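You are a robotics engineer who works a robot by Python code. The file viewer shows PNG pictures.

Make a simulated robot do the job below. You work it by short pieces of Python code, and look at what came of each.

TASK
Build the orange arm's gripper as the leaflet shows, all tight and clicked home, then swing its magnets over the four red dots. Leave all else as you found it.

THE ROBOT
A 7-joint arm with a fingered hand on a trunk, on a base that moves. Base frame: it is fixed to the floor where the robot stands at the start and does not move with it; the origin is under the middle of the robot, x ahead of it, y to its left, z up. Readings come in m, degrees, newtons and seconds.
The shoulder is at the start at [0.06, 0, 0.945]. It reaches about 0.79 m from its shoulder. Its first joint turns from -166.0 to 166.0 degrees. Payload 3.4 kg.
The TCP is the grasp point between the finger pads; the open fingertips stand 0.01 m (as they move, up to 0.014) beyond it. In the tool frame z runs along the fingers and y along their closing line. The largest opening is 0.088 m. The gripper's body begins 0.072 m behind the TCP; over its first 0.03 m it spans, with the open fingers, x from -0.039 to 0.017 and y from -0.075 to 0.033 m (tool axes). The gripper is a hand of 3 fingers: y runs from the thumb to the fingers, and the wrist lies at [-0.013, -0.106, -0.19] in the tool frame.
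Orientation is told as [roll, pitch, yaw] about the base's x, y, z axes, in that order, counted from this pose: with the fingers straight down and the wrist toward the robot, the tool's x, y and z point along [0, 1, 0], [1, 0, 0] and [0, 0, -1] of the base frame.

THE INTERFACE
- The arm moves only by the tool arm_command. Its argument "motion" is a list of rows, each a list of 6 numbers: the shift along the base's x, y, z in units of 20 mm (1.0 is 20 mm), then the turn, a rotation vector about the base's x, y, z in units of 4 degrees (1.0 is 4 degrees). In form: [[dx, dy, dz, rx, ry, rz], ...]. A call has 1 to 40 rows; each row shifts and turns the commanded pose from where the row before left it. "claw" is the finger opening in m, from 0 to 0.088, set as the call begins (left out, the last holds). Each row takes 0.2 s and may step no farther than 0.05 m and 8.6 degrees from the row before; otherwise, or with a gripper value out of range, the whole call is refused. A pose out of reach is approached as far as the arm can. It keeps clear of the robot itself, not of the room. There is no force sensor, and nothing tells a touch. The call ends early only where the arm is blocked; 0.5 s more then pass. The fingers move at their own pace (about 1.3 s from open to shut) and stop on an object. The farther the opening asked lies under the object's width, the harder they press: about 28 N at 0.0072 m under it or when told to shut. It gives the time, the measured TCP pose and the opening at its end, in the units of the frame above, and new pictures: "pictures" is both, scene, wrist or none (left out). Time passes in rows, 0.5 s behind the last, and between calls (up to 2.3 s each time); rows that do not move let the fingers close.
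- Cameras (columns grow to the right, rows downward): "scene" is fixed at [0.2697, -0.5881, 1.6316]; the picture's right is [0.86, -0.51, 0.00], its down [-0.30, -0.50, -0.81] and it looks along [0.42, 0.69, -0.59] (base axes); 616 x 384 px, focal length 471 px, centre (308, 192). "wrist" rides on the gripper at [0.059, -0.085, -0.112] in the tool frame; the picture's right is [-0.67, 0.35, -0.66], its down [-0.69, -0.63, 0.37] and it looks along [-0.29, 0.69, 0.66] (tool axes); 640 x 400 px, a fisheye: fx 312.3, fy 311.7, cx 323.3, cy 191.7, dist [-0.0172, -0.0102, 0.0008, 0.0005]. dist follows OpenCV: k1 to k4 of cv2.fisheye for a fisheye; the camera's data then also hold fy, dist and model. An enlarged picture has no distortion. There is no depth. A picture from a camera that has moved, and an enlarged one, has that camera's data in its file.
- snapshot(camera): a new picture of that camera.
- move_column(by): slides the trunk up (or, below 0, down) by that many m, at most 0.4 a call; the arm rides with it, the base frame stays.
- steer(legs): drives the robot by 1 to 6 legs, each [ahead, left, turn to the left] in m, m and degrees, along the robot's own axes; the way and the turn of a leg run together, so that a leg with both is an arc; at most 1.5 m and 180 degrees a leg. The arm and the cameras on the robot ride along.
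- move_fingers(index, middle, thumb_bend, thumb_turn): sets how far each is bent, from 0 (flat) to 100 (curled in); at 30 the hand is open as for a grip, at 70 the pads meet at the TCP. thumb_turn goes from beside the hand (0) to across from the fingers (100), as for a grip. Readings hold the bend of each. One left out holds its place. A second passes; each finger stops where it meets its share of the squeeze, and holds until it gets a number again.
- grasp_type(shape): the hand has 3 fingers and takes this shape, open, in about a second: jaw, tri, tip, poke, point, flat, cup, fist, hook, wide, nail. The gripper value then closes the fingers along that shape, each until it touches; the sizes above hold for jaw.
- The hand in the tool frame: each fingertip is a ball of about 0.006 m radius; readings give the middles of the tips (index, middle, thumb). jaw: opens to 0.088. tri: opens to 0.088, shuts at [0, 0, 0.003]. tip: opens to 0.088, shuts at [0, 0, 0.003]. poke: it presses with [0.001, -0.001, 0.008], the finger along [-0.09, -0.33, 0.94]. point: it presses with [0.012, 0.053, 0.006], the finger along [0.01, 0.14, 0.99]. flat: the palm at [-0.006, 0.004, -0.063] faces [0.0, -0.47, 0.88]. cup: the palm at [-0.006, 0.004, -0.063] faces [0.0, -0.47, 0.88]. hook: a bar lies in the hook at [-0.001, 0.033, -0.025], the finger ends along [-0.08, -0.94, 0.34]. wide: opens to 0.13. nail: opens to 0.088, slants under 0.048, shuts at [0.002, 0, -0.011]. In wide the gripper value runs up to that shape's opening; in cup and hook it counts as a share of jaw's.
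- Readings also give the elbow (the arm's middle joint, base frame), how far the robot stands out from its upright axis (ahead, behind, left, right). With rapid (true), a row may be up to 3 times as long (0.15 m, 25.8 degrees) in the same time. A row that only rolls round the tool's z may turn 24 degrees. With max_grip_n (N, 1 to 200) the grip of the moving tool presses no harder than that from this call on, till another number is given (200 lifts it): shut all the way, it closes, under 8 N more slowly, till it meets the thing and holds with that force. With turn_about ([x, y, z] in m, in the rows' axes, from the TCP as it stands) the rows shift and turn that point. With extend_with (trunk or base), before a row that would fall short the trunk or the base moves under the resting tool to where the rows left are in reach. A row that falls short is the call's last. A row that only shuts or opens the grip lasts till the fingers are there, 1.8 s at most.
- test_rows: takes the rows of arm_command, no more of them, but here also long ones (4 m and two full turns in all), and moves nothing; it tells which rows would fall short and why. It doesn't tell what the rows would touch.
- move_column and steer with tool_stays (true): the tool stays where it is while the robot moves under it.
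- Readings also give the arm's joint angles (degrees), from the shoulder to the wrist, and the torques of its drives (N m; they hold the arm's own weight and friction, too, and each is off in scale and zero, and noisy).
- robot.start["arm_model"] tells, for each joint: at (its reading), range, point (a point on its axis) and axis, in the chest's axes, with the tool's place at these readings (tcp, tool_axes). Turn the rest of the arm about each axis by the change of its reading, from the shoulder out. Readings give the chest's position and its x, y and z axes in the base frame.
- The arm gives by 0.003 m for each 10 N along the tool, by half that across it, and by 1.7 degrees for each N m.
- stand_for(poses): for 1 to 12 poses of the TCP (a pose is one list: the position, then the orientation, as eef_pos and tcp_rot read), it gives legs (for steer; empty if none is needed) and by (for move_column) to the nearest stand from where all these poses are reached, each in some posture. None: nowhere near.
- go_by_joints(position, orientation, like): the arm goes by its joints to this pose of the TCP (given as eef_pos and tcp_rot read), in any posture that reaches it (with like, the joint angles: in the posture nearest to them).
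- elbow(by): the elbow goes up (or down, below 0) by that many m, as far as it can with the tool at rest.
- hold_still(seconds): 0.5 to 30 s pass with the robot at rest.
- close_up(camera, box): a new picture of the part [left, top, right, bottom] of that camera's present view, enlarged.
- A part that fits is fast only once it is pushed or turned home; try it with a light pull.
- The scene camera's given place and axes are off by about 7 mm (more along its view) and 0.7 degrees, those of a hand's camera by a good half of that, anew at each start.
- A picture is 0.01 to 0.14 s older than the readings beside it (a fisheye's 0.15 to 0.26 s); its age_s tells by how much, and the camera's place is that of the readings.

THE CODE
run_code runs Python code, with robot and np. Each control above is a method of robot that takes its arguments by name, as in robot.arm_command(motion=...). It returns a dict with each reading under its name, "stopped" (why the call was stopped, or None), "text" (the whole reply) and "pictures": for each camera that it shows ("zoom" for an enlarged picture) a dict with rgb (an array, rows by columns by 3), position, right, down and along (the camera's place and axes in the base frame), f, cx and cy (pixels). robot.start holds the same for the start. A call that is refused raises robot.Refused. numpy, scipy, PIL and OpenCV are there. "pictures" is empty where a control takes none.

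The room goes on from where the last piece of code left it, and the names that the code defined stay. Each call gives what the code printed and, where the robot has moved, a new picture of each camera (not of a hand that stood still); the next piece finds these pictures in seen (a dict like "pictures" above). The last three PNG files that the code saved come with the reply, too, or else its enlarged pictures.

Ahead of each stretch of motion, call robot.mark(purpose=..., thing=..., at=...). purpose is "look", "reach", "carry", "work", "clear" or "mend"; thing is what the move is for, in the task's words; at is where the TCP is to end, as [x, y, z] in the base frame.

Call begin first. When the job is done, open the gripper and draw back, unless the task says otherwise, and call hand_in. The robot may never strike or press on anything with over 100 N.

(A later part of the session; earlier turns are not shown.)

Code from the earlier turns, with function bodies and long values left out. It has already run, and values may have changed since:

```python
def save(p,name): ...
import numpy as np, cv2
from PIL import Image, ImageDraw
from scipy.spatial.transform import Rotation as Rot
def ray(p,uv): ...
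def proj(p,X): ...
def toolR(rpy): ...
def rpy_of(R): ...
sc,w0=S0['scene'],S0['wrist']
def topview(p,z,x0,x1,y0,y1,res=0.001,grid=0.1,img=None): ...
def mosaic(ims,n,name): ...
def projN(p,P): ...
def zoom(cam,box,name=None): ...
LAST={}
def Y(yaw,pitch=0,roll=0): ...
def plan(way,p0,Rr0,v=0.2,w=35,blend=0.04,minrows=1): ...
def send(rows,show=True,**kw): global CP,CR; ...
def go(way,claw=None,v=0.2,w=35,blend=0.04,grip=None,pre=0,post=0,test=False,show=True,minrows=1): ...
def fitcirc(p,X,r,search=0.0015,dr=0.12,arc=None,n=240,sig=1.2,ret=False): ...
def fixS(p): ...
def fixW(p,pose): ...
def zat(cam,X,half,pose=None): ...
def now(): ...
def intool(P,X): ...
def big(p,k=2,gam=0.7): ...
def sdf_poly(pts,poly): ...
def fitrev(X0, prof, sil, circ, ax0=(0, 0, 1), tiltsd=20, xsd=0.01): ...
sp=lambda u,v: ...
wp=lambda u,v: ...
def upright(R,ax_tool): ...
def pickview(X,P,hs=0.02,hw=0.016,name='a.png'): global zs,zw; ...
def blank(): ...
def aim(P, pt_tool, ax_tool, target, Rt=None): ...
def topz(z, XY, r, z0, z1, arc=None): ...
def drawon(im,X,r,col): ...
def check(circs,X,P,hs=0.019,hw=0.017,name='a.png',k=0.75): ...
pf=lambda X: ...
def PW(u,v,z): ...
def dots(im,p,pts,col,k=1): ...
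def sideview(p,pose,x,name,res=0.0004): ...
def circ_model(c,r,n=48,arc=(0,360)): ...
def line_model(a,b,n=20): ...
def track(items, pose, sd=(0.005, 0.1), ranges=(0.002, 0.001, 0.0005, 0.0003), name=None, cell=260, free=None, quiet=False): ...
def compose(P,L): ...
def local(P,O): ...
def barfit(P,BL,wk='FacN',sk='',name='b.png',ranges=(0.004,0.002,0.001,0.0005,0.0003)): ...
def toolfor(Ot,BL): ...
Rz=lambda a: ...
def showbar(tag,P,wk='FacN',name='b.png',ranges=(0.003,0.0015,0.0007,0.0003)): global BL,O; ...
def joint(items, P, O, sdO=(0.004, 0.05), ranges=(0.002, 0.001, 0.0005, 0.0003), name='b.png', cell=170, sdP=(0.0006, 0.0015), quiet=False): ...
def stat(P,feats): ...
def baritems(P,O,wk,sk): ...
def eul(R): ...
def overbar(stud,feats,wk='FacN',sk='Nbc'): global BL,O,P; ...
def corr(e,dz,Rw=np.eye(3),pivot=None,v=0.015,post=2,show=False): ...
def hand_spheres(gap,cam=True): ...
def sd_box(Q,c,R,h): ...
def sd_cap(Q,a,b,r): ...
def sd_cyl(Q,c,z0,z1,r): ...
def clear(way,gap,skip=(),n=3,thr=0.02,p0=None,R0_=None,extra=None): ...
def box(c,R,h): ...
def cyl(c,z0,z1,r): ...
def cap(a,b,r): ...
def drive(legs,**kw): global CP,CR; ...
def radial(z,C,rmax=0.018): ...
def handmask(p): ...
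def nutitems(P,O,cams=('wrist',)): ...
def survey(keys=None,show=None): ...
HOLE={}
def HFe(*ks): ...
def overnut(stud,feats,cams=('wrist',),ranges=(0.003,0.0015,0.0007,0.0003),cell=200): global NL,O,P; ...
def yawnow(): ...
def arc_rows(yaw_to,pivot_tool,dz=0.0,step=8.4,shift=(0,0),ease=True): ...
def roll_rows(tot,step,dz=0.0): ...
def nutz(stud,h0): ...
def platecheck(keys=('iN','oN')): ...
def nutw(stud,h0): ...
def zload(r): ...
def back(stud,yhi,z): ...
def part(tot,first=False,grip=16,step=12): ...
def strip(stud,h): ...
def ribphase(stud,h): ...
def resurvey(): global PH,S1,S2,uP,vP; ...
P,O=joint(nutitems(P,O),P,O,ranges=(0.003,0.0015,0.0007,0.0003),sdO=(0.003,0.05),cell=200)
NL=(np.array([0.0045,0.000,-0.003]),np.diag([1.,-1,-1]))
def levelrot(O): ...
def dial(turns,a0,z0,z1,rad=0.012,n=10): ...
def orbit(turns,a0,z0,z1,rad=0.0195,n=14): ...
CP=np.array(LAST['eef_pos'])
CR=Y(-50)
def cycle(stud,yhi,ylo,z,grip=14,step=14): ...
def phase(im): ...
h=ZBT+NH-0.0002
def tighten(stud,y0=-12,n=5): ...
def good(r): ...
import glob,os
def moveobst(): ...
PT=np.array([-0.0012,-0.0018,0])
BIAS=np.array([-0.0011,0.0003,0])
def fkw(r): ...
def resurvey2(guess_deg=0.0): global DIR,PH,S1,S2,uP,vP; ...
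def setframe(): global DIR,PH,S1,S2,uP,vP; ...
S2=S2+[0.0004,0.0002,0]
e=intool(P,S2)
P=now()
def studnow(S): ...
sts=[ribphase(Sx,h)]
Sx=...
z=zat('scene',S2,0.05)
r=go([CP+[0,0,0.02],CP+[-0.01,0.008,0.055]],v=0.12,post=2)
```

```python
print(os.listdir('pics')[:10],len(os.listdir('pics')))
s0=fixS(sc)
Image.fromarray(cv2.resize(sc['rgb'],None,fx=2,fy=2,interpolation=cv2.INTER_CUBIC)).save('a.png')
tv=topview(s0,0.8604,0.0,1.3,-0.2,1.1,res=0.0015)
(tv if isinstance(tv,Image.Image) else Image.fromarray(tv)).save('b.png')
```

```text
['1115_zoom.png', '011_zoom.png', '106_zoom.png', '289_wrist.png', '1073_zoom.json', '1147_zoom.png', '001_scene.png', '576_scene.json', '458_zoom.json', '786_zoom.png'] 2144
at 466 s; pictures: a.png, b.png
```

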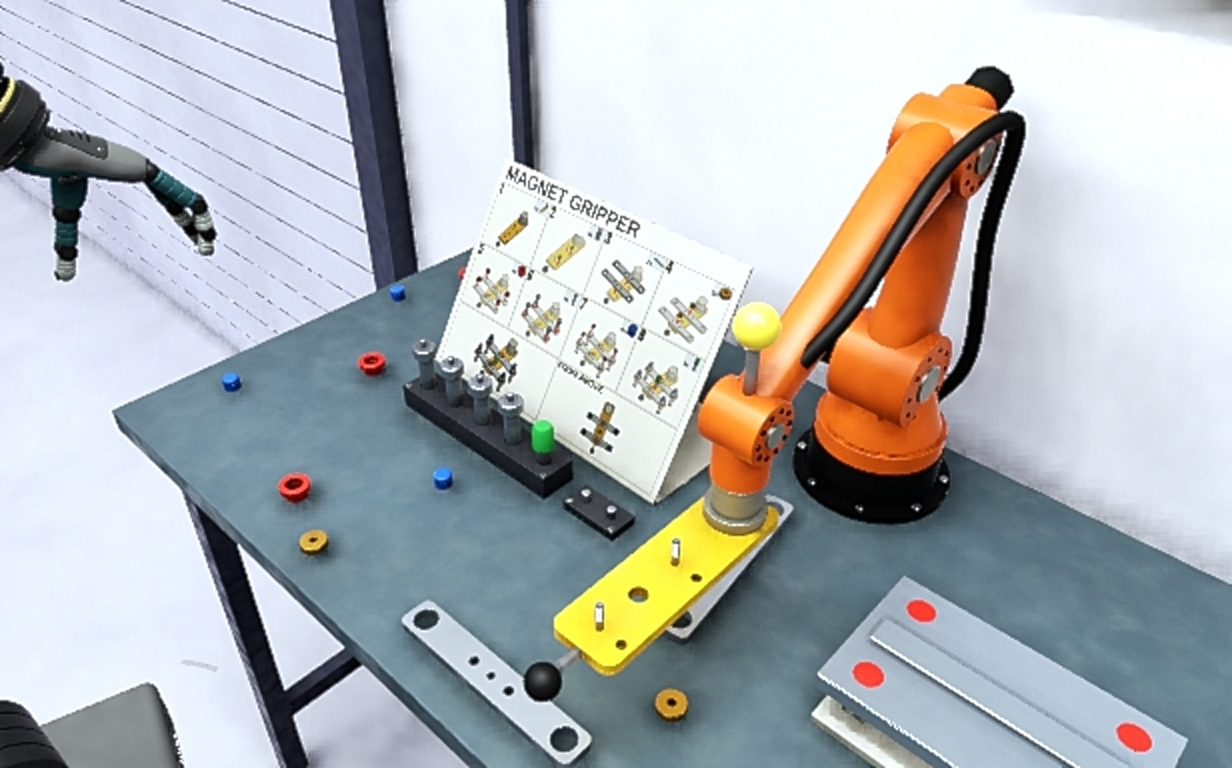

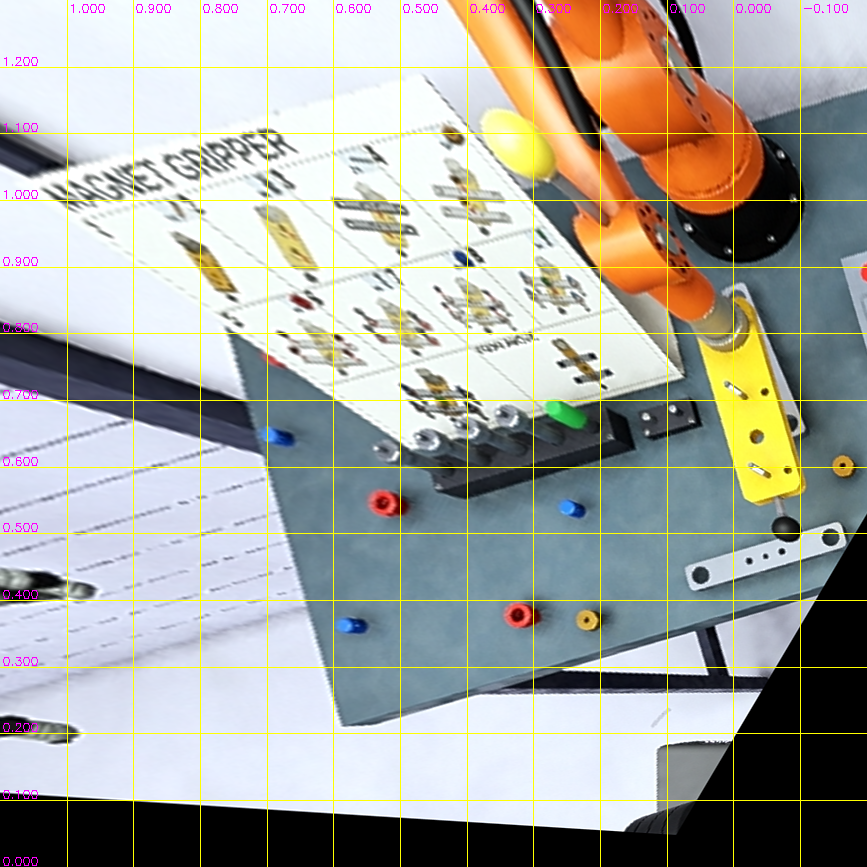

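```python
BU={'A':np.array([0.376,0.300,0.8795]),'B':np.array([0.540,0.498,0.8795])}
zA=fixS(zat('scene',BU['A']-[0,0,0.008],0.026)); zB=fixS(zat('scene',BU['B']-[0,0,0.008],0.026))
Image.fromarray(np.hstack([zA['rgb'],zB['rgb']])).save('a.png')
print(zA['f'],zB['f'])
```

```text
7439.0 7535.6
at 466 s; pictures: a.png
```

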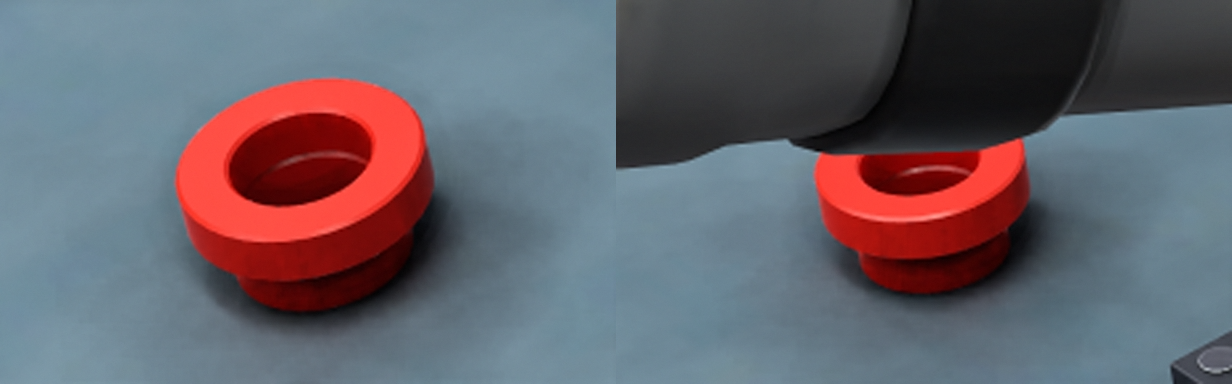

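```python
def bushfit(z,X0):
    a0=np.degrees(np.arctan2(*(z['position']-X0)[1::-1]))
    C,r1,i1=fitcirc(z,X0,0.0178,0.003,dr=0.04,arc=(a0+100,a0+260))
    C2,r2,i2=fitcirc(z,X0,0.0104,0.003,dr=0.06)
    print('outer far arc',C,r1,'bore',C2,r2)
    return C2,a0
C2,a0=bushfit(zA,BU['A'])
# profile from the silhouette on the near side
ez=np.array([0,0,1.])
for nm,uv,r_ in (('flange top near',(300,241),0.018),('flange bottom near',(300,279),0.018),('shank bottom near',(305,311),0.013),('shank bottom near',(305,311),0.0125)):
    o,d=ray(zA,uv); a=d[:2]@d[:2]; b=2*(o[:2]-C2[:2])@d[:2]; c_=((o[:2]-C2[:2])**2).sum()-r_**2
    t=(-b-np.sqrt(b*b-4*a*c_))/2/a; print(nm,r_,(o+t*d)[2].round(4))
for nm,uv in (('shank L',(237,278)),('shank R',(413,245)),('fl L',(181,215)),('fl R',(433,180))):
    o,d=ray(zA,uv); n=np.cross(d,ez); n/=np.linalg.norm(n); print(nm,round((C2-o)@n*1000,2))
im=zA['rgb'].copy()
for dz,r_ in ((0,.018),(0,.0104),(-.007,.018),(-.019,.013)): dots(im,zA,circ_model(C2+[0,0,dz],r_,72)[0],(0,255,0))
Image.fromarray(cv2.resize(im[40:340,140:480],None,fx=2.5,fy=2.5,interpolation=cv2.INTER_CUBIC)).save('a.png')
```

```text
outer far arc [0.3759 0.2996 0.8795] 0.017993190717233685 bore [0.3759 0.2997 0.8795] 0.01031073516063434
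flange top near 0.018 0.8792
flange bottom near 0.018 0.8718
shank bottom near 0.013 0.8607
shank bottom near 0.0125 0.8602
shank L 12.89
shank R -12.55
fl L 18.15
fl R -17.57
at 466 s; pictures: a.png
```

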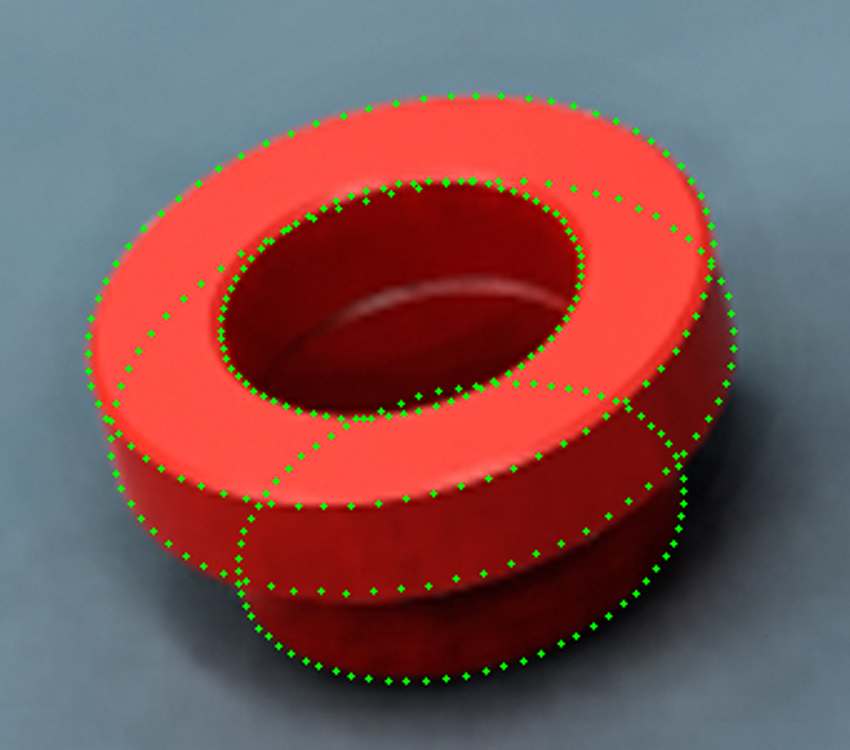

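```python
BU['A']=np.array([0.3759,0.2997,0.8797])
def gpose(X,yaw,z,pt=PT):
    R=Y(yaw); return np.r_[X[:2],z]-R@pt+BIAS,R
c,R=gpose(BU['A'],5,0.8795)
way=[(np.array([0.52,0.0,1.085]),Y(-35)),(c+[0.01,-0.03,0.075],Y(0)),(c+[0,0,0.035],R),(c+[0,0,0.012],R)]
clear(way,0.054); go(way,test=True)
```

```text
clearance: []
17 every row is in reach
fingertips at the last pose, as now bent (base frame): [[0.407, 0.308, 0.885], [0.408, 0.294, 0.884], [0.345, 0.298, 0.886]]
at 466 s; pictures: scene, wrist
```

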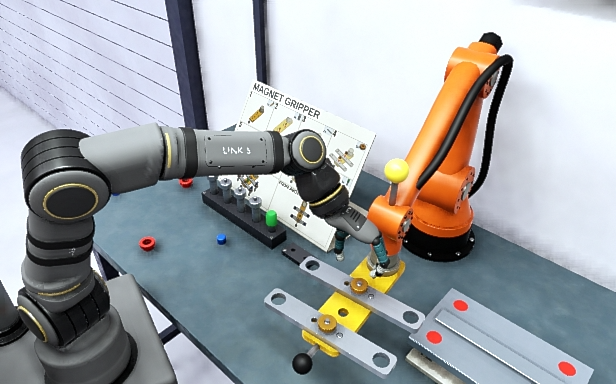

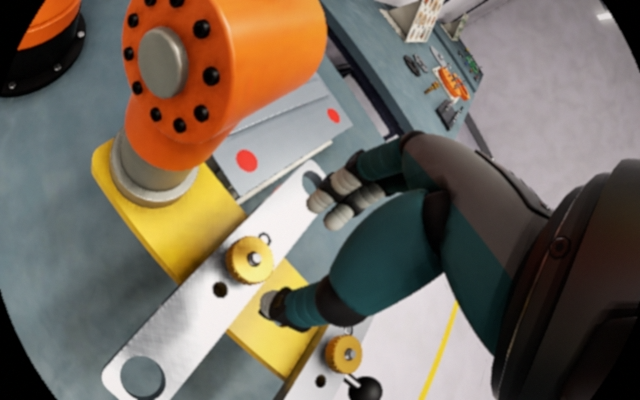

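```python
robot.mark(purpose='reach',thing='red bushing',at=c.round(4).tolist())
r=go(way,claw=0.054,v=0.22,w=40,blend=0.05,post=1)
P=now(); print('bushing in tool',(intool(P,BU['A'])*1000).round(1))
zw=fixW(zat('wrist',BU['A'],0.03,P),P); C,rr,im=fitcirc(zw,BU['A'],0.0103,0.003,dr=0.04); print(C,rr); Image.fromarray(im).save('a.png')
```

```text
t=471.3 pos [0.3781, 0.3006, 0.8902] rot [-0.5, 0.4, 5.0] gap 0.0548 stop None 
  q [-87.7, 12.6, -12.6, 134.3, -60.8, 36.9, 121.8] tips [[0.0041, 0.0336, 0.0027], [-0.0083, 0.0326, 0.0044], [-0.0005, -0.0335, 0.0025]] base [0.1435, 0.0027, 0.1] chest [0.1428, 0.0011, 1.0751]
  cmd [0.3765 0.3014 0.8915] [-0.  0.  5.] meas-cmd mm [ 1.6 -0.8 -1.3]
bushing in tool [-0.4 -1.9 11.5]
[0.3769 0.2985 0.8797] 0.010481006510631179
at 471 s; pictures: scene, wrist, a.png
```

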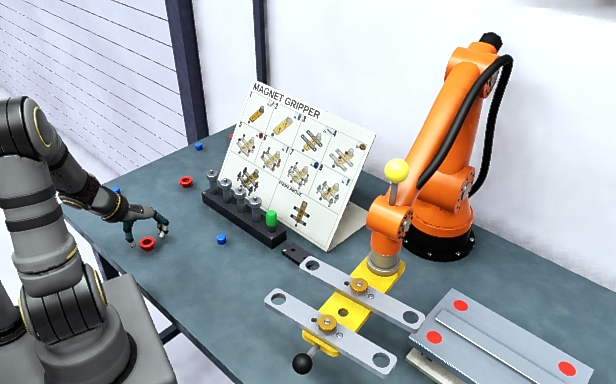

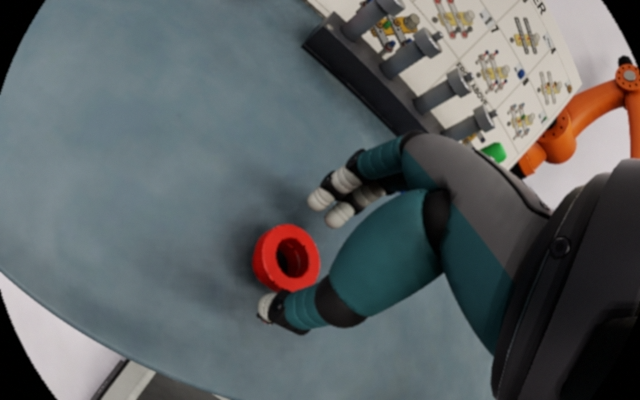

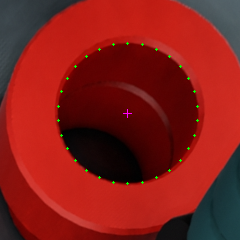

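```python
RK1=[fixW(zoom('wrist',b),P) for b in ([320,0,440,75],[370,20,490,95],[410,60,530,135],[420,100,540,175])]
mosaic([z['rgb'] for z in RK1],2,'b.png')
r=go([CP+[0,0,-0.0115]],v=0.04,post=1)
if abs(r['eef_pos'][2]-0.879)<0.0012:
    r=send([[0]*6]*5,claw=0.0,max_grip_n=8)
P=now()
z=zat('scene',BU['A'],0.04); save(z,'a.png')
```

```text
t=472.3 pos [0.3774, 0.3008, 0.8798] rot [-0.5, 0.4, 5.1] gap 0.0548 stop None 
  q [-88.1, 15.0, -12.8, 134.5, -63.1, 35.4, 125.4] tips [[0.0041, 0.0336, 0.0027], [-0.0083, 0.0326, 0.0044], [-0.0005, -0.0335, 0.0025]] base [0.1435, 0.0027, 0.1] chest [0.1428, 0.0012, 1.0751]
  cmd [0.3765 0.3014 0.88  ] [-0.  0.  5.] meas-cmd mm [ 0.9 -0.6 -0.2]
t=474.7 pos [0.3774, 0.3007, 0.8797] rot [-0.5, 0.4, 5.0] gap 0.0282 stop None 
  q [-88.1, 15.0, -12.8, 134.5, -63.1, 35.4, 125.4] tips [[0.0047, 0.0182, 0.0019], [-0.0107, 0.0182, 0.0041], [0.0007, -0.0239, 0.0019]] base [0.1435, 0.0027, 0.1] chest [0.1428, 0.0011, 1.0751]
  cmd [0.3765 0.3014 0.88  ] [-0.  0.  5.] meas-cmd mm [ 0.9 -0.7 -0.3]
at 475 s; pictures: scene, wrist, b.png, a.png
```

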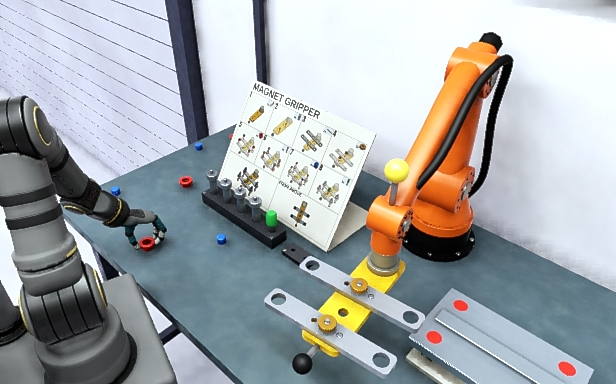

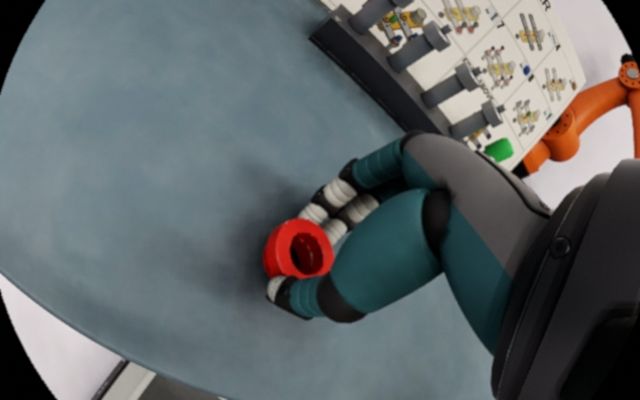

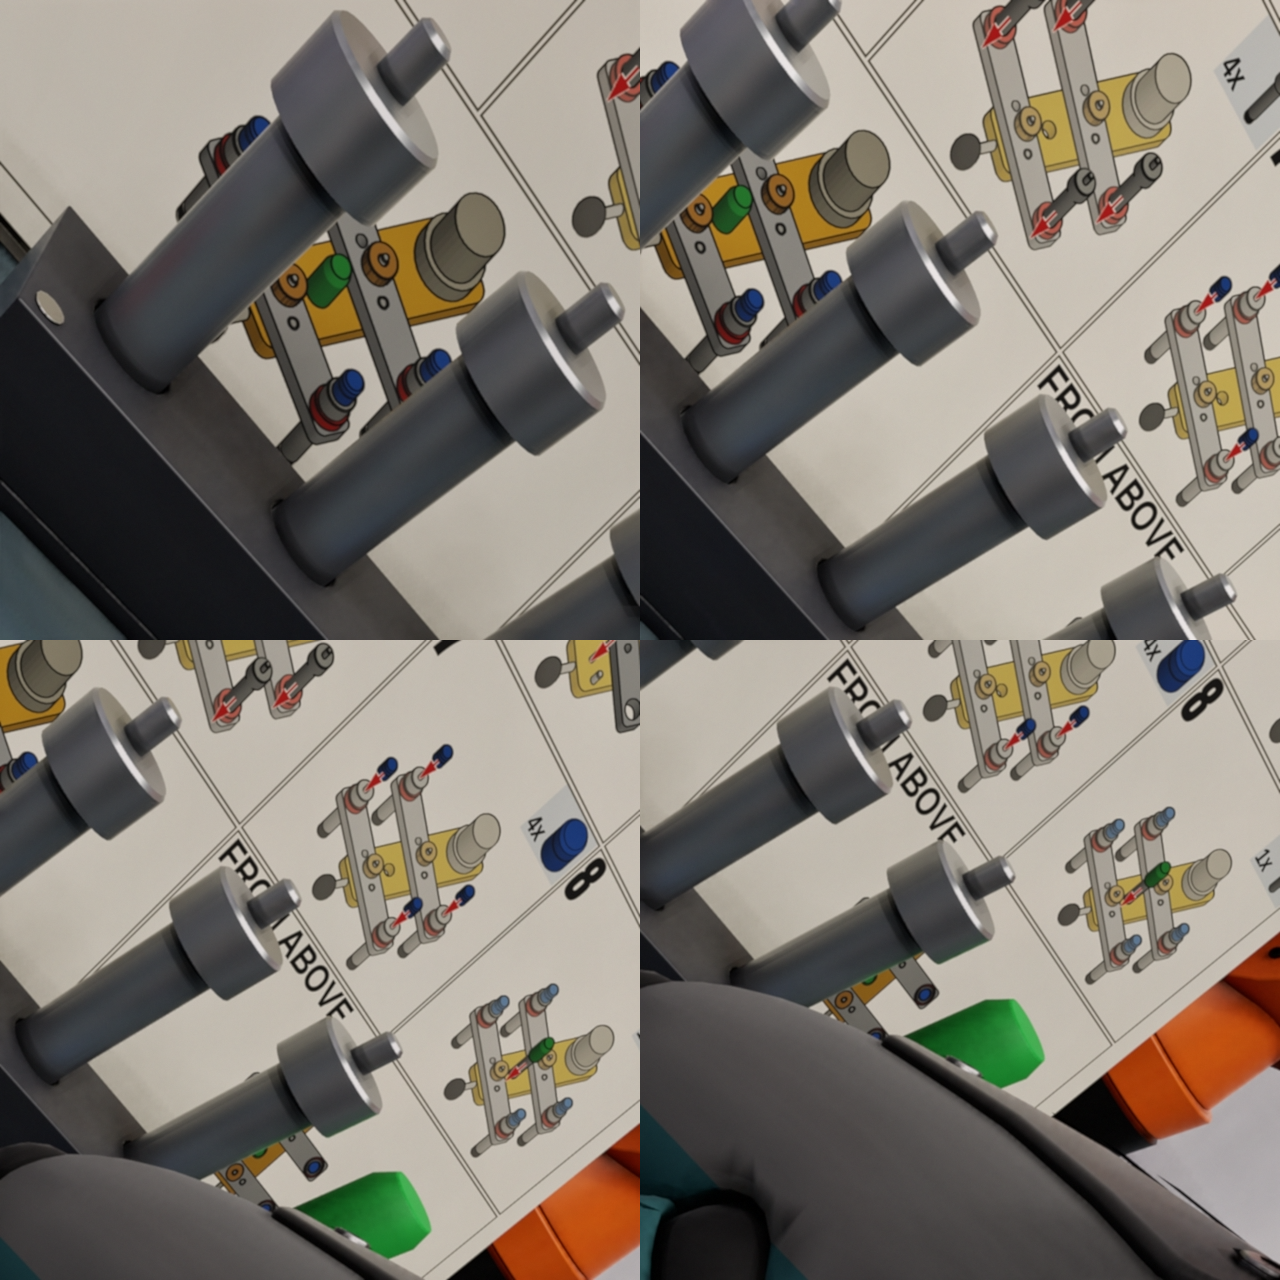

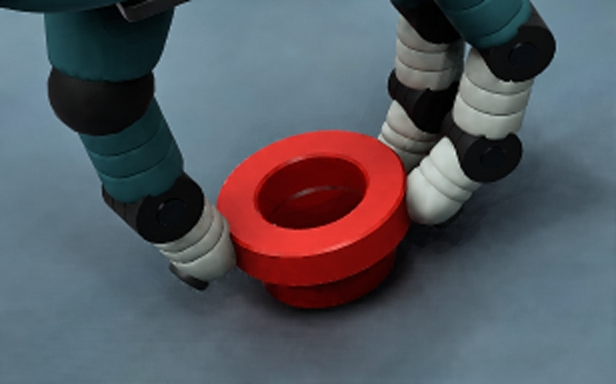

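```python
src='''
PARTS={'bush':dict(cyl=[(0.018,-0.0077,0),(0.0129,-0.0192,-0.0077)],circ=[(0.018,0),(0.0103,0),(0.018,-0.0075),(0.0129,-0.0190)],bot=0.0194,mid=-0.009,half=0.027)}
def handS(P,r=None):
    r=r or LAST; t=np.array(r['fingertips']); gap=(t[0,1]+t[1,1])/2-t[2,1]-0.012
    S,nm=hand_spheres(gap); S=S.copy(); nm=np.array(nm)
    for k,name in enumerate(('index','middle','thumb')):
        ii=np.where(nm==name)[0]; d=t[k]-S[ii[0],:3]; wgt=np.clip(1-np.arange(len(ii))/11.,0,1); S[ii,:3]+=wgt[:,None]*d
    S=S[nm!='camera']; nm=nm[nm!='camera']; S[nm=='thumb',3]+=0.002
    mids=(S[:-1]+S[1:])/2; S=np.vstack([S,mids[nm[:-1]==nm[1:]]])
    return np.c_[P[0]+S[:,:3]@P[1].T,S[:,3]]
def vis(cam,X,HS,solids,marg=0.0012):
    D=cam-X; L=np.linalg.norm(D,axis=1); D=D/L[:,None]; ok=np.ones(len(X),bool)
    if HS is not None:
        V=HS[None,:,:3]-X[:,None]; s=np.clip((V*D[:,None]).sum(2),0,L[:,None]-0.03); dist=np.linalg.norm(V-s[...,None]*D[:,None],axis=2)
        ok&=(dist>HS[None,:,3]+marg).all(1)
    s=np.r_[np.arange(0.0008,0.03,0.0005),np.arange(0.03,0.14,0.002)]
    for O_,cyls,shr in solids:
        Q=(X[:,None]+s[None,:,None]*D[:,None]-O_[0])@O_[1]; rr=np.hypot(Q[...,0],Q[...,1])
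        for r_,z0,z1 in cyls: ok&=~((rr<r_-shr)&(Q[...,2]>z0+shr)&(Q[...,2]<z1-shr)).any(1)
    return ok
def partitems(kind,P,O,cams,HS,extra=(),views=None):
    pt=PARTS[kind]; it=[]
    for cam in cams:
        for mid,half in (views or pt.get('views') or [(pt['mid'],pt['half'])]):
            Xc=O[0]+mid*O[1][:,2]
            z=fixW(zat('wrist',Xc,half,P),P) if cam=='wrist' else fixS(zat('scene',Xc,half))
            Qs=[];Ts=[]; cl=(z['position']-O[0])@O[1]; a0=np.arctan2(cl[1],cl[0]); dd=np.hypot(*cl[:2])
            for r_,h_ in pt['circ']:
                q,t=circ_model([0,0,h_],r_,max(24,int(r_*4000))); Qs.append(q); Ts.append(t)
            for r_,z0,z1 in pt['cyl']:
                for sg in (1,-1):
                    a=a0+sg*np.arccos(min(r_/dd,1)); e=r_*np.array([np.cos(a),np.sin(a),0]); q,t=line_model(e+[0,0,z0+0.001],e+[0,0,z1-0.001],max(3,int((z1-z0)/0.0015))); Qs.append(q); Ts.append(t)
            Q=np.vstack(Qs); T=np.vstack(Ts); X=O[0]+Q@O[1].T
            ok=vis(z['position'],X,HS,[(O,pt['cyl'],0.0001)]+list(extra))
            uv=projN(z,X); H,W=z['rgb'].shape[:2]; ok&=(uv[:,0]>8)&(uv[:,0]<W-8)&(uv[:,1]>8)&(uv[:,1]<H-8)
            if 'zmin' in pt and pt['zmin'] is not None: ok&=X[:,2]>pt['zmin']
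            if ok.sum()>4: it.append((z,(Q[ok],T[ok]),True,cam=='wrist'))
    return it
def statitems(P,feats,HS,solids,cam='wrist'):
    it=[]
    for X,r_ in feats:
        Q,T=circ_model(X,r_,max(32,int(r_*5000)))
        base=fixW(w0,P) if cam=='wrist' else fixS(sc)
        if cam=='wrist':
            uv=proj(base,X)
            if not(15<uv[0]<625 and 12<uv[1]<388) or np.hypot(uv[0]-323,uv[1]-192)>320: continue
        ok=vis(base['position'],Q,HS,solids,0.003)
        if ok.sum()<8: continue
        z=fixW(zat('wrist',X,max(r_*1.6+0.004,0.012),P),P) if cam=='wrist' else fixS(zat('scene',X,r_+0.008))
        it.append((z,(Q[ok],T[ok]),False,cam=='wrist'))
    return it
def held(kind,feats=(),cams=('wrist','scene'),target=None,ranges=(0.003,0.0015,0.0007,0.0003),cell=220,sdO=(0.003,0.06),extra=(),views=None,name='b.png'):
    global P,O,NL
    P=now(); O=compose(P,NL); HS=handS(P)
    for k in range(2):
        sol=[(O,PARTS[kind]['cyl'],-0.0015)]+list(extra)
        it=partitems(kind,P,O,cams,HS,extra,views)+statitems(P,feats,HS,sol)
        P0_=P; P2,O2=joint(it,P,O,ranges=ranges if k==0 else ranges[-3:],sdO=sdO,cell=cell,name=name,quiet=k==0)
        moved=np.linalg.norm(O2[0]-O[0]); O=O2
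    P=P2; NL=local(P,O); bot=O[0]-PARTS[kind]['bot']*O[1][:,2]
    print(' top',O[0].round(4),'tilt deg',np.degrees(O[1][:2,2]).round(1),'in tool',(NL[0]*1000).round(1),'err',((P[0]-CP)*1000).round(1))
    if target is not None: print(' bottom rel target mm',((bot-target)*1000).round(2)); return bot-target
    return bot
'''
open('lib9.py','w').write(src); exec(src)
P=now(); O=(BU['A'].copy(),np.eye(3)); NL=local(P,O)
held('bush',cell=400)
```

```text
joint dP [-0.47 -0.37 -0.54] dO [-0.01 -0.04  0.03] [ 0. -0.  0.] res [0.04, 0.06]
 top [0.3753 0.2987 0.8801] tilt deg [ 0.3 -1.2] in tool [-1.3 -1.9 -1. ] err [ 0.6 -1.2 -0.9]
at 475 s; pictures: b.png
```

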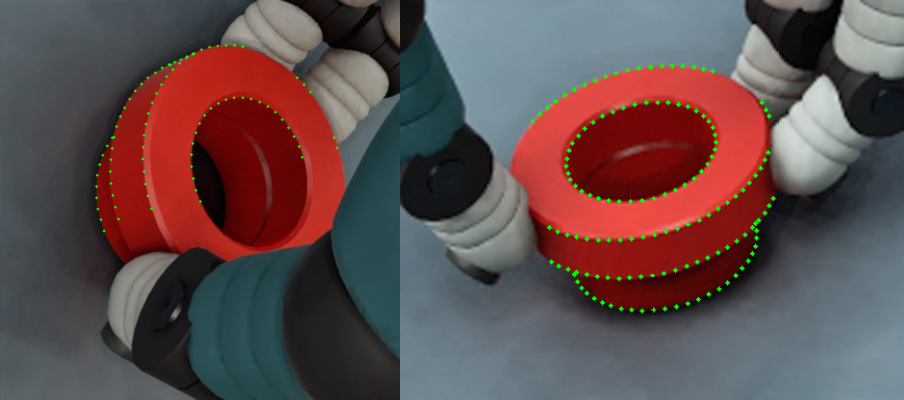

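```python
def placepose(kind,target,yaw,gap):
    # tool pose that puts the part upright with its bottom 'gap' over target
    R=upright(Y(yaw),NL[1][:,2]); top=target+np.array([0,0,PARTS[kind]['bot']+gap]); return top-R@NL[0]+BIAS,R
NL=(NL[0],Y(5).T@np.eye(3))
c,R=placepose('bush',HOLE['oN'],0,0.006); print(c,rpy_of(R))
way=[CP+[0,0,0.04],(np.array([0.41,0.22,1.0]),Y(3)),(np.array([0.49,0.0,1.075]),R),(c+[-0.005,0.02,0.035],R),(c+[0,0,0.015],R),(c,R)]
ex=np.array([[0,0,0.008,0.02]])
clear(way,0.032,extra=ex); go(way,test=True)
robot.mark(purpose='carry',thing='red bushing',at=c.round(4).tolist())
r=go(way,v=0.16,w=30,blend=0.04,post=2)
e=held('bush',HFe('oN','ob','oF','iN','oa'),target=HOLE['oN'])
```

```text
[ 0.5889 -0.2947  1.0371] [0. 0. 0.]
clearance: [('barOut', -3, 'held', 0.99), ('studs', 13, 'held', 0.89), ('nuts', 17, 'held', 0.83)]
21 would fall short: row 7, 8 (row 7: joint 4 at its end (1 is at the shoulder); short by 0.027 m and 0.0 degrees; another posture of the arm reaches the last pose; with extend_with the robot looks for a place from which the rows are in reach)
fingertips at the last pose, as now bent (base frame): [[0.606, -0.291, 1.031], [0.606, -0.306, 1.03], [0.564, -0.296, 1.032]]
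t=477.1 pos [0.4312, 0.1674, 1.0137] rot [-0.1, 0.5, 2.5] gap 0.0282 stop None 
  q [-80.3, -32.4, -25.0, 146.7, -55.8, 53.4, 85.1] tips [[0.0047, 0.0182, 0.0019], [-0.0107, 0.0182, 0.0041], [0.0007, -0.0239, 0.0019]] base [0.1435, 0.0027, 0.1] chest [0.1437, 0.0017, 1.0757]
  cmd [ 0.5889 -0.2947  1.0371] [-0.  0. -0.] meas-cmd mm [-157.7  462.1  -23.4]
 joint dP [-0.08  0.07 -0.01] dO [-0.   -0.    0.01] [0. 0. 0.] res [0.05, 0.06]
 top [0.4298 0.166  1.016 ] tilt deg [ 0.3 -1.5] in tool [-1.2 -2.4 -1.7] err [-156.8  462.1  -22.9]
 bottom rel target mm [-158.34  462.83  -16.1 ]
at 477 s; pictures: scene, wrist, b.png
```

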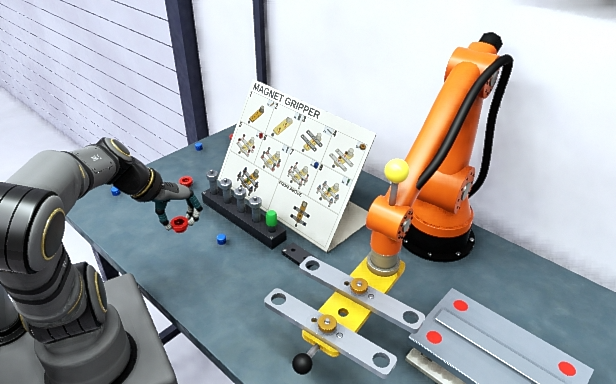

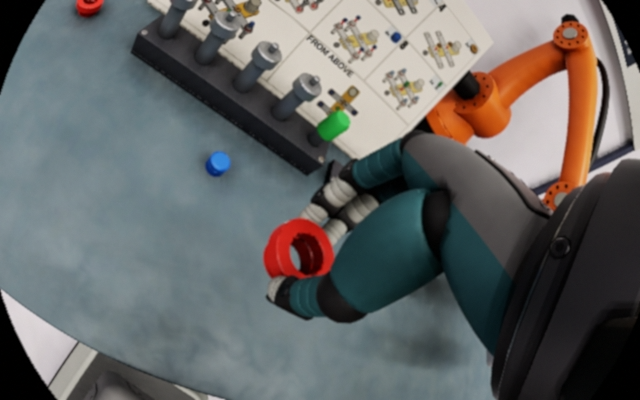

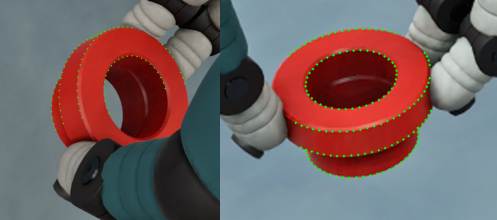

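```python
print(LAST['text'][:700])
def sync():
    global CP,CR
    CP=np.array(LAST['eef_pos'])+BIAS*0; CR=toolR(LAST['tcp_rot'])
def reach_ok(way,**kw):
    rows,_,_=plan(way,CP,CR,kw.get('v',0.2),kw.get('w',35),kw.get('blend',0.04))
    t=robot.test_rows(motion=rows[:40])['text']; ok=t.startswith('every row') 
    if not ok: print('REACH:',t)
    return ok
def sgo(way,**kw):
    assert reach_ok(way,**kw)
    r=go(way,**kw)
    assert not r['stopped'] and np.linalg.norm(np.array(r['eef_pos'])-CP)<0.012, r['text'][:300]
    return r
t=robot.test_rows(motion=[[0.5,0,0,0,0,0]]); print(t['text'],t.keys())
```

```text
time_s: 477.1
eef_pos: [0.4312, 0.1674, 1.0137]
tcp_rot: [-0.1, 0.5, 2.5]
finger_gap: 0.0282
shape: jaw
bend: [59.0, 59.0, 55.0, 100.0]
fingertips: [[0.0047, 0.0182, 0.0019], [-0.0107, 0.0182, 0.0041], [0.0007, -0.0239, 0.0019]]
joint angles: [-80.3, -32.4, -25.0, 146.7, -55.8, 53.4, 85.1]
joint torques: [-0.44, 0.02, 0.98, -4.61, -0.39, 0.0, 0.04]
elbow: [0.1974, -0.1145, 1.3131]
out of reach, approached as far as the arm can: row 8 (row 8: joint 4 at its end (1 is at the shoulder); short by 0.012 m and 0.0 degrees)
joints allow a turn about the tool's z of: [180.0, 0.0]
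trunk travel left (down, up): [-0.549, 0.041]
robot x, y, heading: [0.1435, 0.0027, 0.1]
stands out: [0.338, 0.261, 0.24,
every row is in reach
fingertips at the last pose, as now bent (base frame): [[0.458, 0.171, 1.013], [0.459, 0.156, 1.012], [0.416, 0.165, 1.014]] dict_keys(['stopped', 'text', 'every row is in reach', 'fingertips at the last pose, as now bent (base frame)', 'pictures'])
at 477 s; pictures: scene, wrist
```

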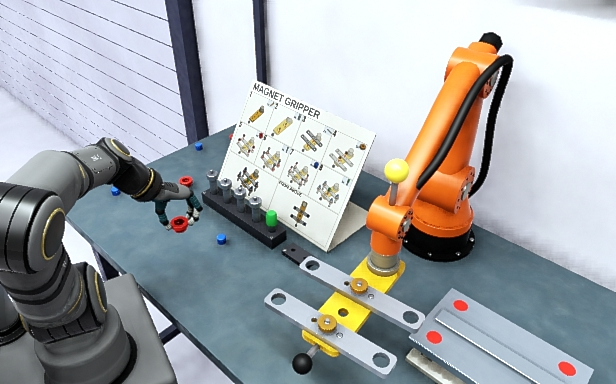

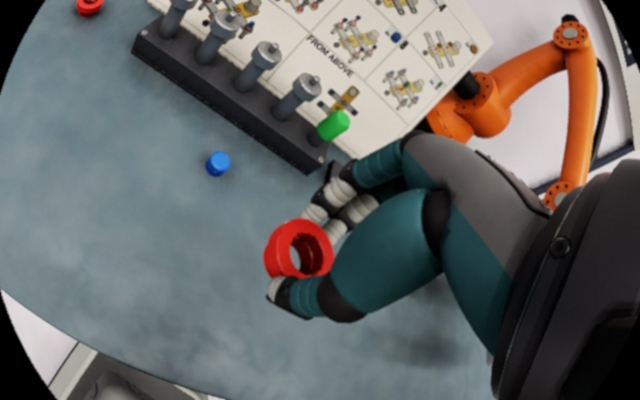

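```python
def cmdpose():
    # commanded position and yaw, from the tested fingertip places (1 mm steps, dithered)
    tips=np.array(LAST['fingertips']); acc=[]
    for k in range(5):
        d=np.array([0.01+0.0002*k,0.0002*k,0.0002*k]); t=robot.test_rows(motion=[np.r_[d/0.02,0,0,0].tolist()])
        acc.append(np.array(t['fingertips at the last pose, as now bent (base frame)'])-d)
    W=np.mean(acc,0); Rr,_=Rot.align_vectors(W-W.mean(0),tips-tips.mean(0)); Rr=Rr.as_matrix()
    return W.mean(0)-Rr@tips.mean(0),Rr
p_,R_=cmdpose(); print(p_,rpy_of(R_))
CP=p_; CR=Y(2.5)
way=[(np.array([0.53,0.06,1.07]),R),(np.array([0.57,-0.12,1.078]),R),(c+[-0.003,0.02,0.036],R),(c+[0,0,0.015],R),(c,R)]
clear(way,0.032,extra=ex)
r=sgo(way,v=0.16,w=30,blend=0.04,post=2)
e=held('bush',HFe('oN','ob','oF','iN','oa'),target=HOLE['oN'])
```

```text
[0.4302 0.1658 1.0158] [-4.26   1.213  4.009]
clearance: [('barOut', -3, 'held', 0.99), ('studs', 15, 'held', 0.86)]
t=482.1 pos [0.5893, -0.2954, 1.0356] rot [-0.2, 0.2, -0.1] gap 0.0283 stop None 
  q [-77.4, -68.9, -80.7, 93.4, -64.3, 60.9, -6.8] tips [[0.0051, 0.0175, 0.0029], [-0.0092, 0.0176, 0.0039], [0.0006, -0.0242, 0.0027]] base [0.1435, 0.0027, 0.1] chest [0.1431, -0.0, 1.0758]
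  cmd [ 0.5889 -0.2947  1.0371] [ 0.  0. -0.] meas-cmd mm [ 0.4 -0.7 -1.5]
 joint dP [0.69 0.53 0.14] dO [-0.04  0.01  0.01] [-0.   0.2  0.7] res [0.06, 0.07, 0.04, 0.17, 0.01, 0.17]
 top [ 0.5877 -0.2953  1.0394] tilt deg [-0.  -0.1] in tool [-0.1 -3.  -2.8] err [ 1.8 -0.4 -0.5]
 bottom rel target mm [-0.32  1.04  7.31]
at 482 s; pictures: scene, wrist, b.png
```

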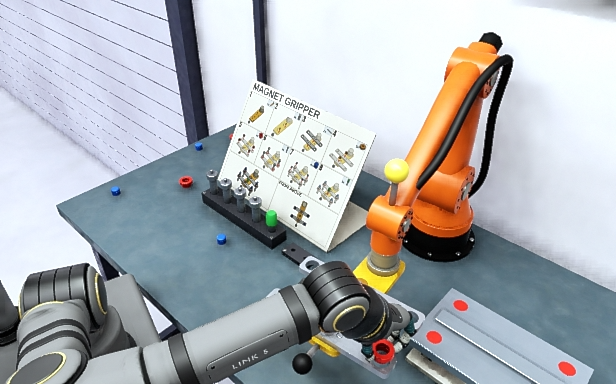

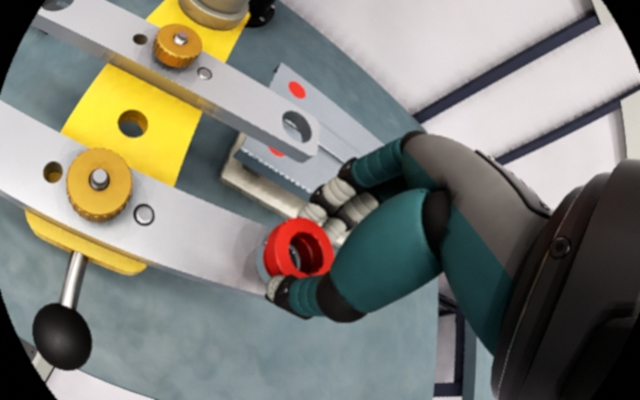

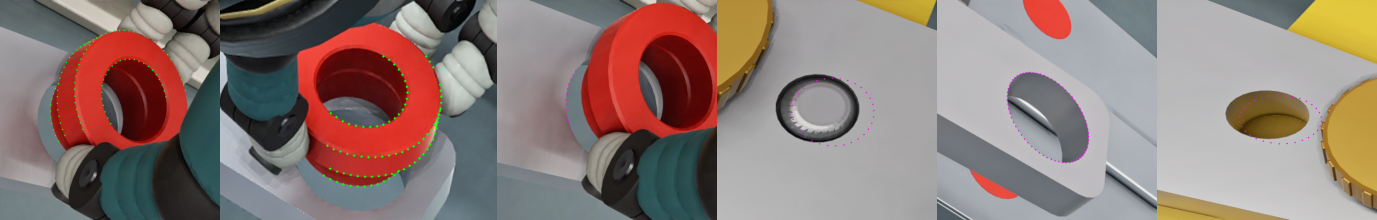

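```python
_sf=setframe
def setframe():
    _sf()
    for b in 'io':
        F,N=HOLE[b+'F'],HOLE[b+'N']; HOLE[b+'a']=F+(N-F)*0.375; HOLE[b+'b']=F+(N-F)*0.625
setframe()
e=held('bush',HFe('oN','oF','iN','oa','ia'),target=HOLE['oN'])
print(LAST['elbow'])
```

```text
DIR 22.92 PH [ 0.5952 -0.185   1.0005] res [[-0.04, -0.39], [0.24, 0.0], [-0.09, 0.14], [-0.11, 0.25]] flange [ 0.7242 -0.1304]
 joint dP [0.43 0.61 0.43] dO [-0.03 -0.02  0.05] [-0.  -0.1  0. ] res [0.05, 0.06, 0.02, 0.02, 0.04, 0.05]
 top [ 0.5877 -0.2953  1.0394] tilt deg [-0.1  0.1] in tool [-0.3 -2.7 -2.5] err [ 1.5 -0.4 -0.2]
 bottom rel target mm [-0.31  0.95  7.29]
[0.1837, -0.245, 1.1737]
at 482 s; pictures: b.png
```

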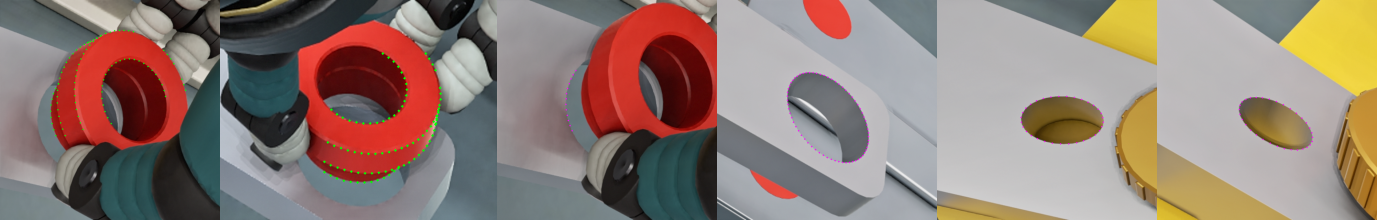

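```python
def step(e,dz,v=0.02,post=2,Rw=None):
    d=-np.r_[e[:2],0]
    if Rw is not None:
        pv=O[0]-PARTS[KIND]['bot']*O[1][:,2]; d=d+pv+Rw@(P[0]-pv)-P[0]
    Rn=CR if Rw is None else Rw@CR
    r=go([(CP+d+[0,0,dz*0.5],Rn),(CP+d+[0,0,dz],Rn)],v=v,w=10,post=post,blend=0.002,show=False)
    print('t %.1f'%r['time_s'],r['eef_pos'],'err',((np.array(r['eef_pos'])-CP)*1000).round(1),r['fingertips'],r['stopped']); return r
KIND='bush'; FE=HFe('oN','iN','oa','ia')
r=step(e,-0.0058)
e=held('bush',FE,target=HOLE['oN'])
```

```text
t 483.4 [0.5892, -0.2958, 1.0317] err [ 0.  -0.1  0.4] [[0.0051, 0.0175, 0.0029], [-0.0092, 0.0176, 0.0039], [0.0006, -0.0242, 0.0027]] None
 joint dP [1.   0.73 0.27] dO [-0.05 -0.02  0.  ] [ 0.  -0.1 -0. ] res [0.07, 0.05, 0.05, 0.02, 0.04]
 top [ 0.5873 -0.2955  1.0349] tilt deg [-0.5 -0.3] in tool [-0.4 -2.7 -2.2] err [0.7 0.5 1.3]
 bottom rel target mm [-0.58  0.84  2.78]
at 483 s; pictures: scene, wrist, b.png
```

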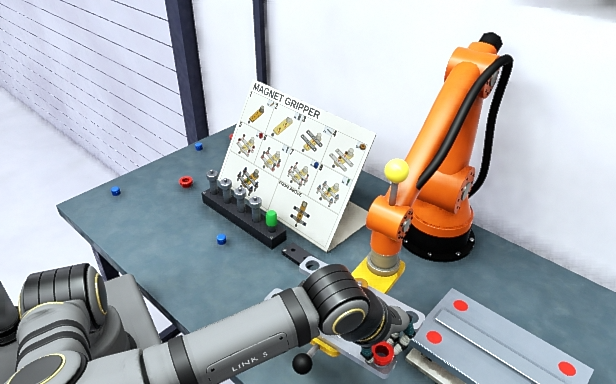

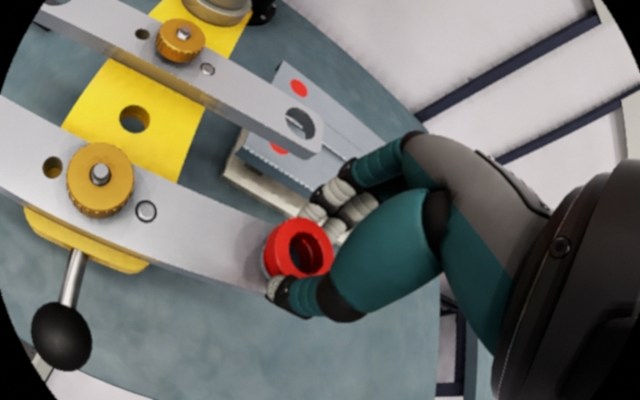

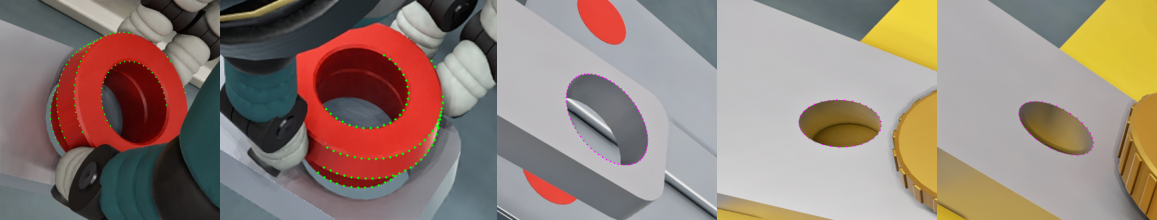

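```python
r=step(e,-0.0017)
e=held('bush',FE,target=HOLE['oN'])
def rimview(X,r_,name='a.png',half=0.022):
    zs=fixS(zat('scene',X+[0,0,0.003],half)); zw=fixW(zat('wrist',X+[0,0,0.003],half,P),P); o=[]
    for z in (zs,zw):
        im=(255*(z['rgb']/255.)**0.7).astype('u1').copy()
        for uv in projN(z,circ_model(X,r_,40)[0]): cv2.circle(im,(int(round(uv[0])),int(round(uv[1]))),1,(255,0,255),-1)
        o.append(cv2.resize(im,(int(im.shape[1]*384/im.shape[0]),384),interpolation=cv2.INTER_AREA))
    Image.fromarray(np.hstack(o)).save(name)
rimview(HOLE['oN'],0.0133)
```

```text
t 484.1 [0.5888, -0.296, 1.0317] err [-1.   0.5  2.1] [[0.0051, 0.0175, 0.0029], [-0.0092, 0.0176, 0.0039], [0.0006, -0.0242, 0.0027]] None
 joint dP [0.48 0.17 0.14] dO [-0.01 -0.01  0.03] [ 0.  -0.1  0. ] res [0.03, 0.08, 0.02, 0.04, 0.05]
 top [ 0.588  -0.297   1.0333] tilt deg [-0.4 -0.1] in tool [-0.5 -2.1 -1.7] err [0.4 0.  1.9]
 bottom rel target mm [ 0.13 -0.65  1.21]
at 484 s; pictures: scene, wrist, b.png, a.png
```

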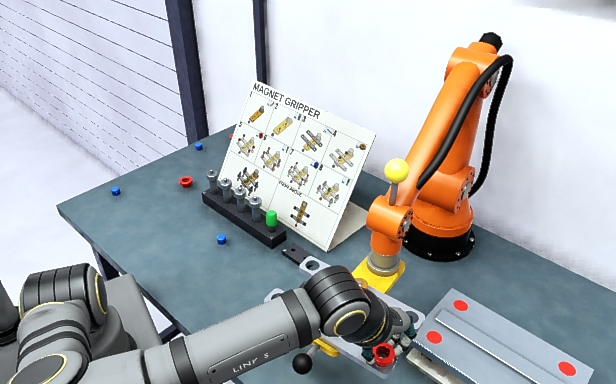

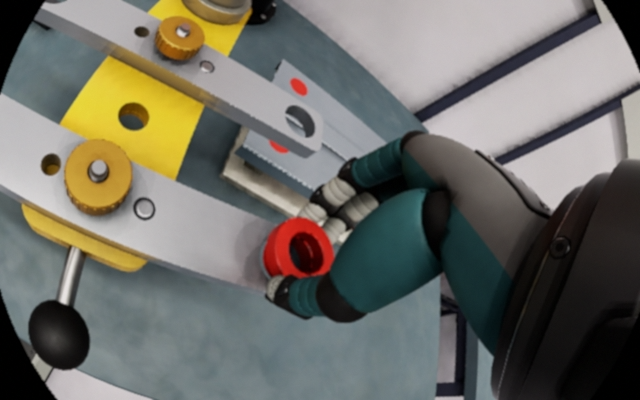

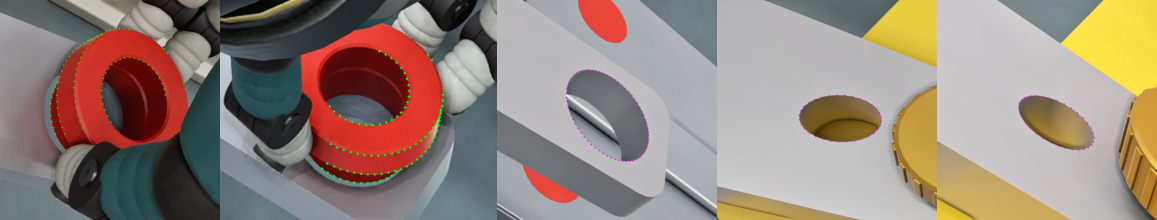

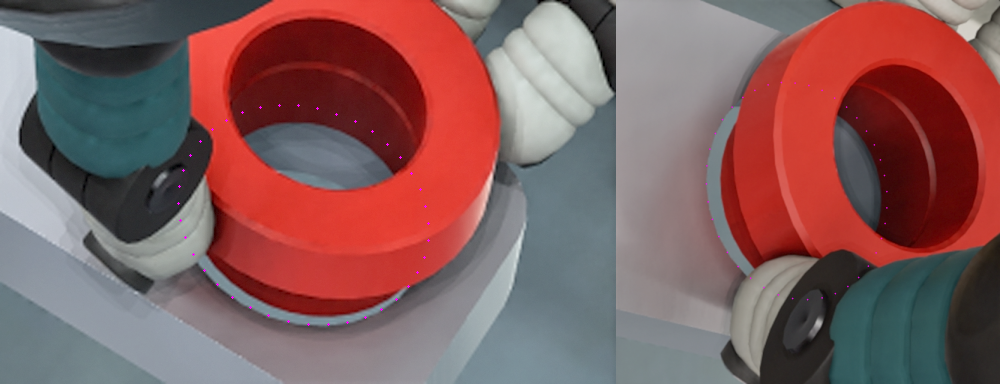

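```python
r=step(e*0.7,-0.0035)
e=held('bush',FE,target=HOLE['oN'])
rimview(HOLE['oN'],0.0133)
```

```text
t 485.0 [0.5891, -0.296, 1.0271] err [-0.6  0.   1. ] [[0.0051, 0.0175, 0.0029], [-0.0092, 0.0176, 0.0039], [0.0006, -0.0242, 0.0027]] None
 joint dP [ 0.41 -0.27  1.07] dO [-0.06 -0.   -0.  ] [ 0.   0.1 -0. ] res [0.06, 0.09, 0.03, 0.04, 0.05]
 top [ 0.5874 -0.2962  1.0311] tilt deg [-0.4 -0.4] in tool [-0.2 -3.  -2.6] err [0.7 0.  2.4]
 bottom rel target mm [-0.46  0.19 -1.02]
at 485 s; pictures: scene, wrist, b.png, a.png
```

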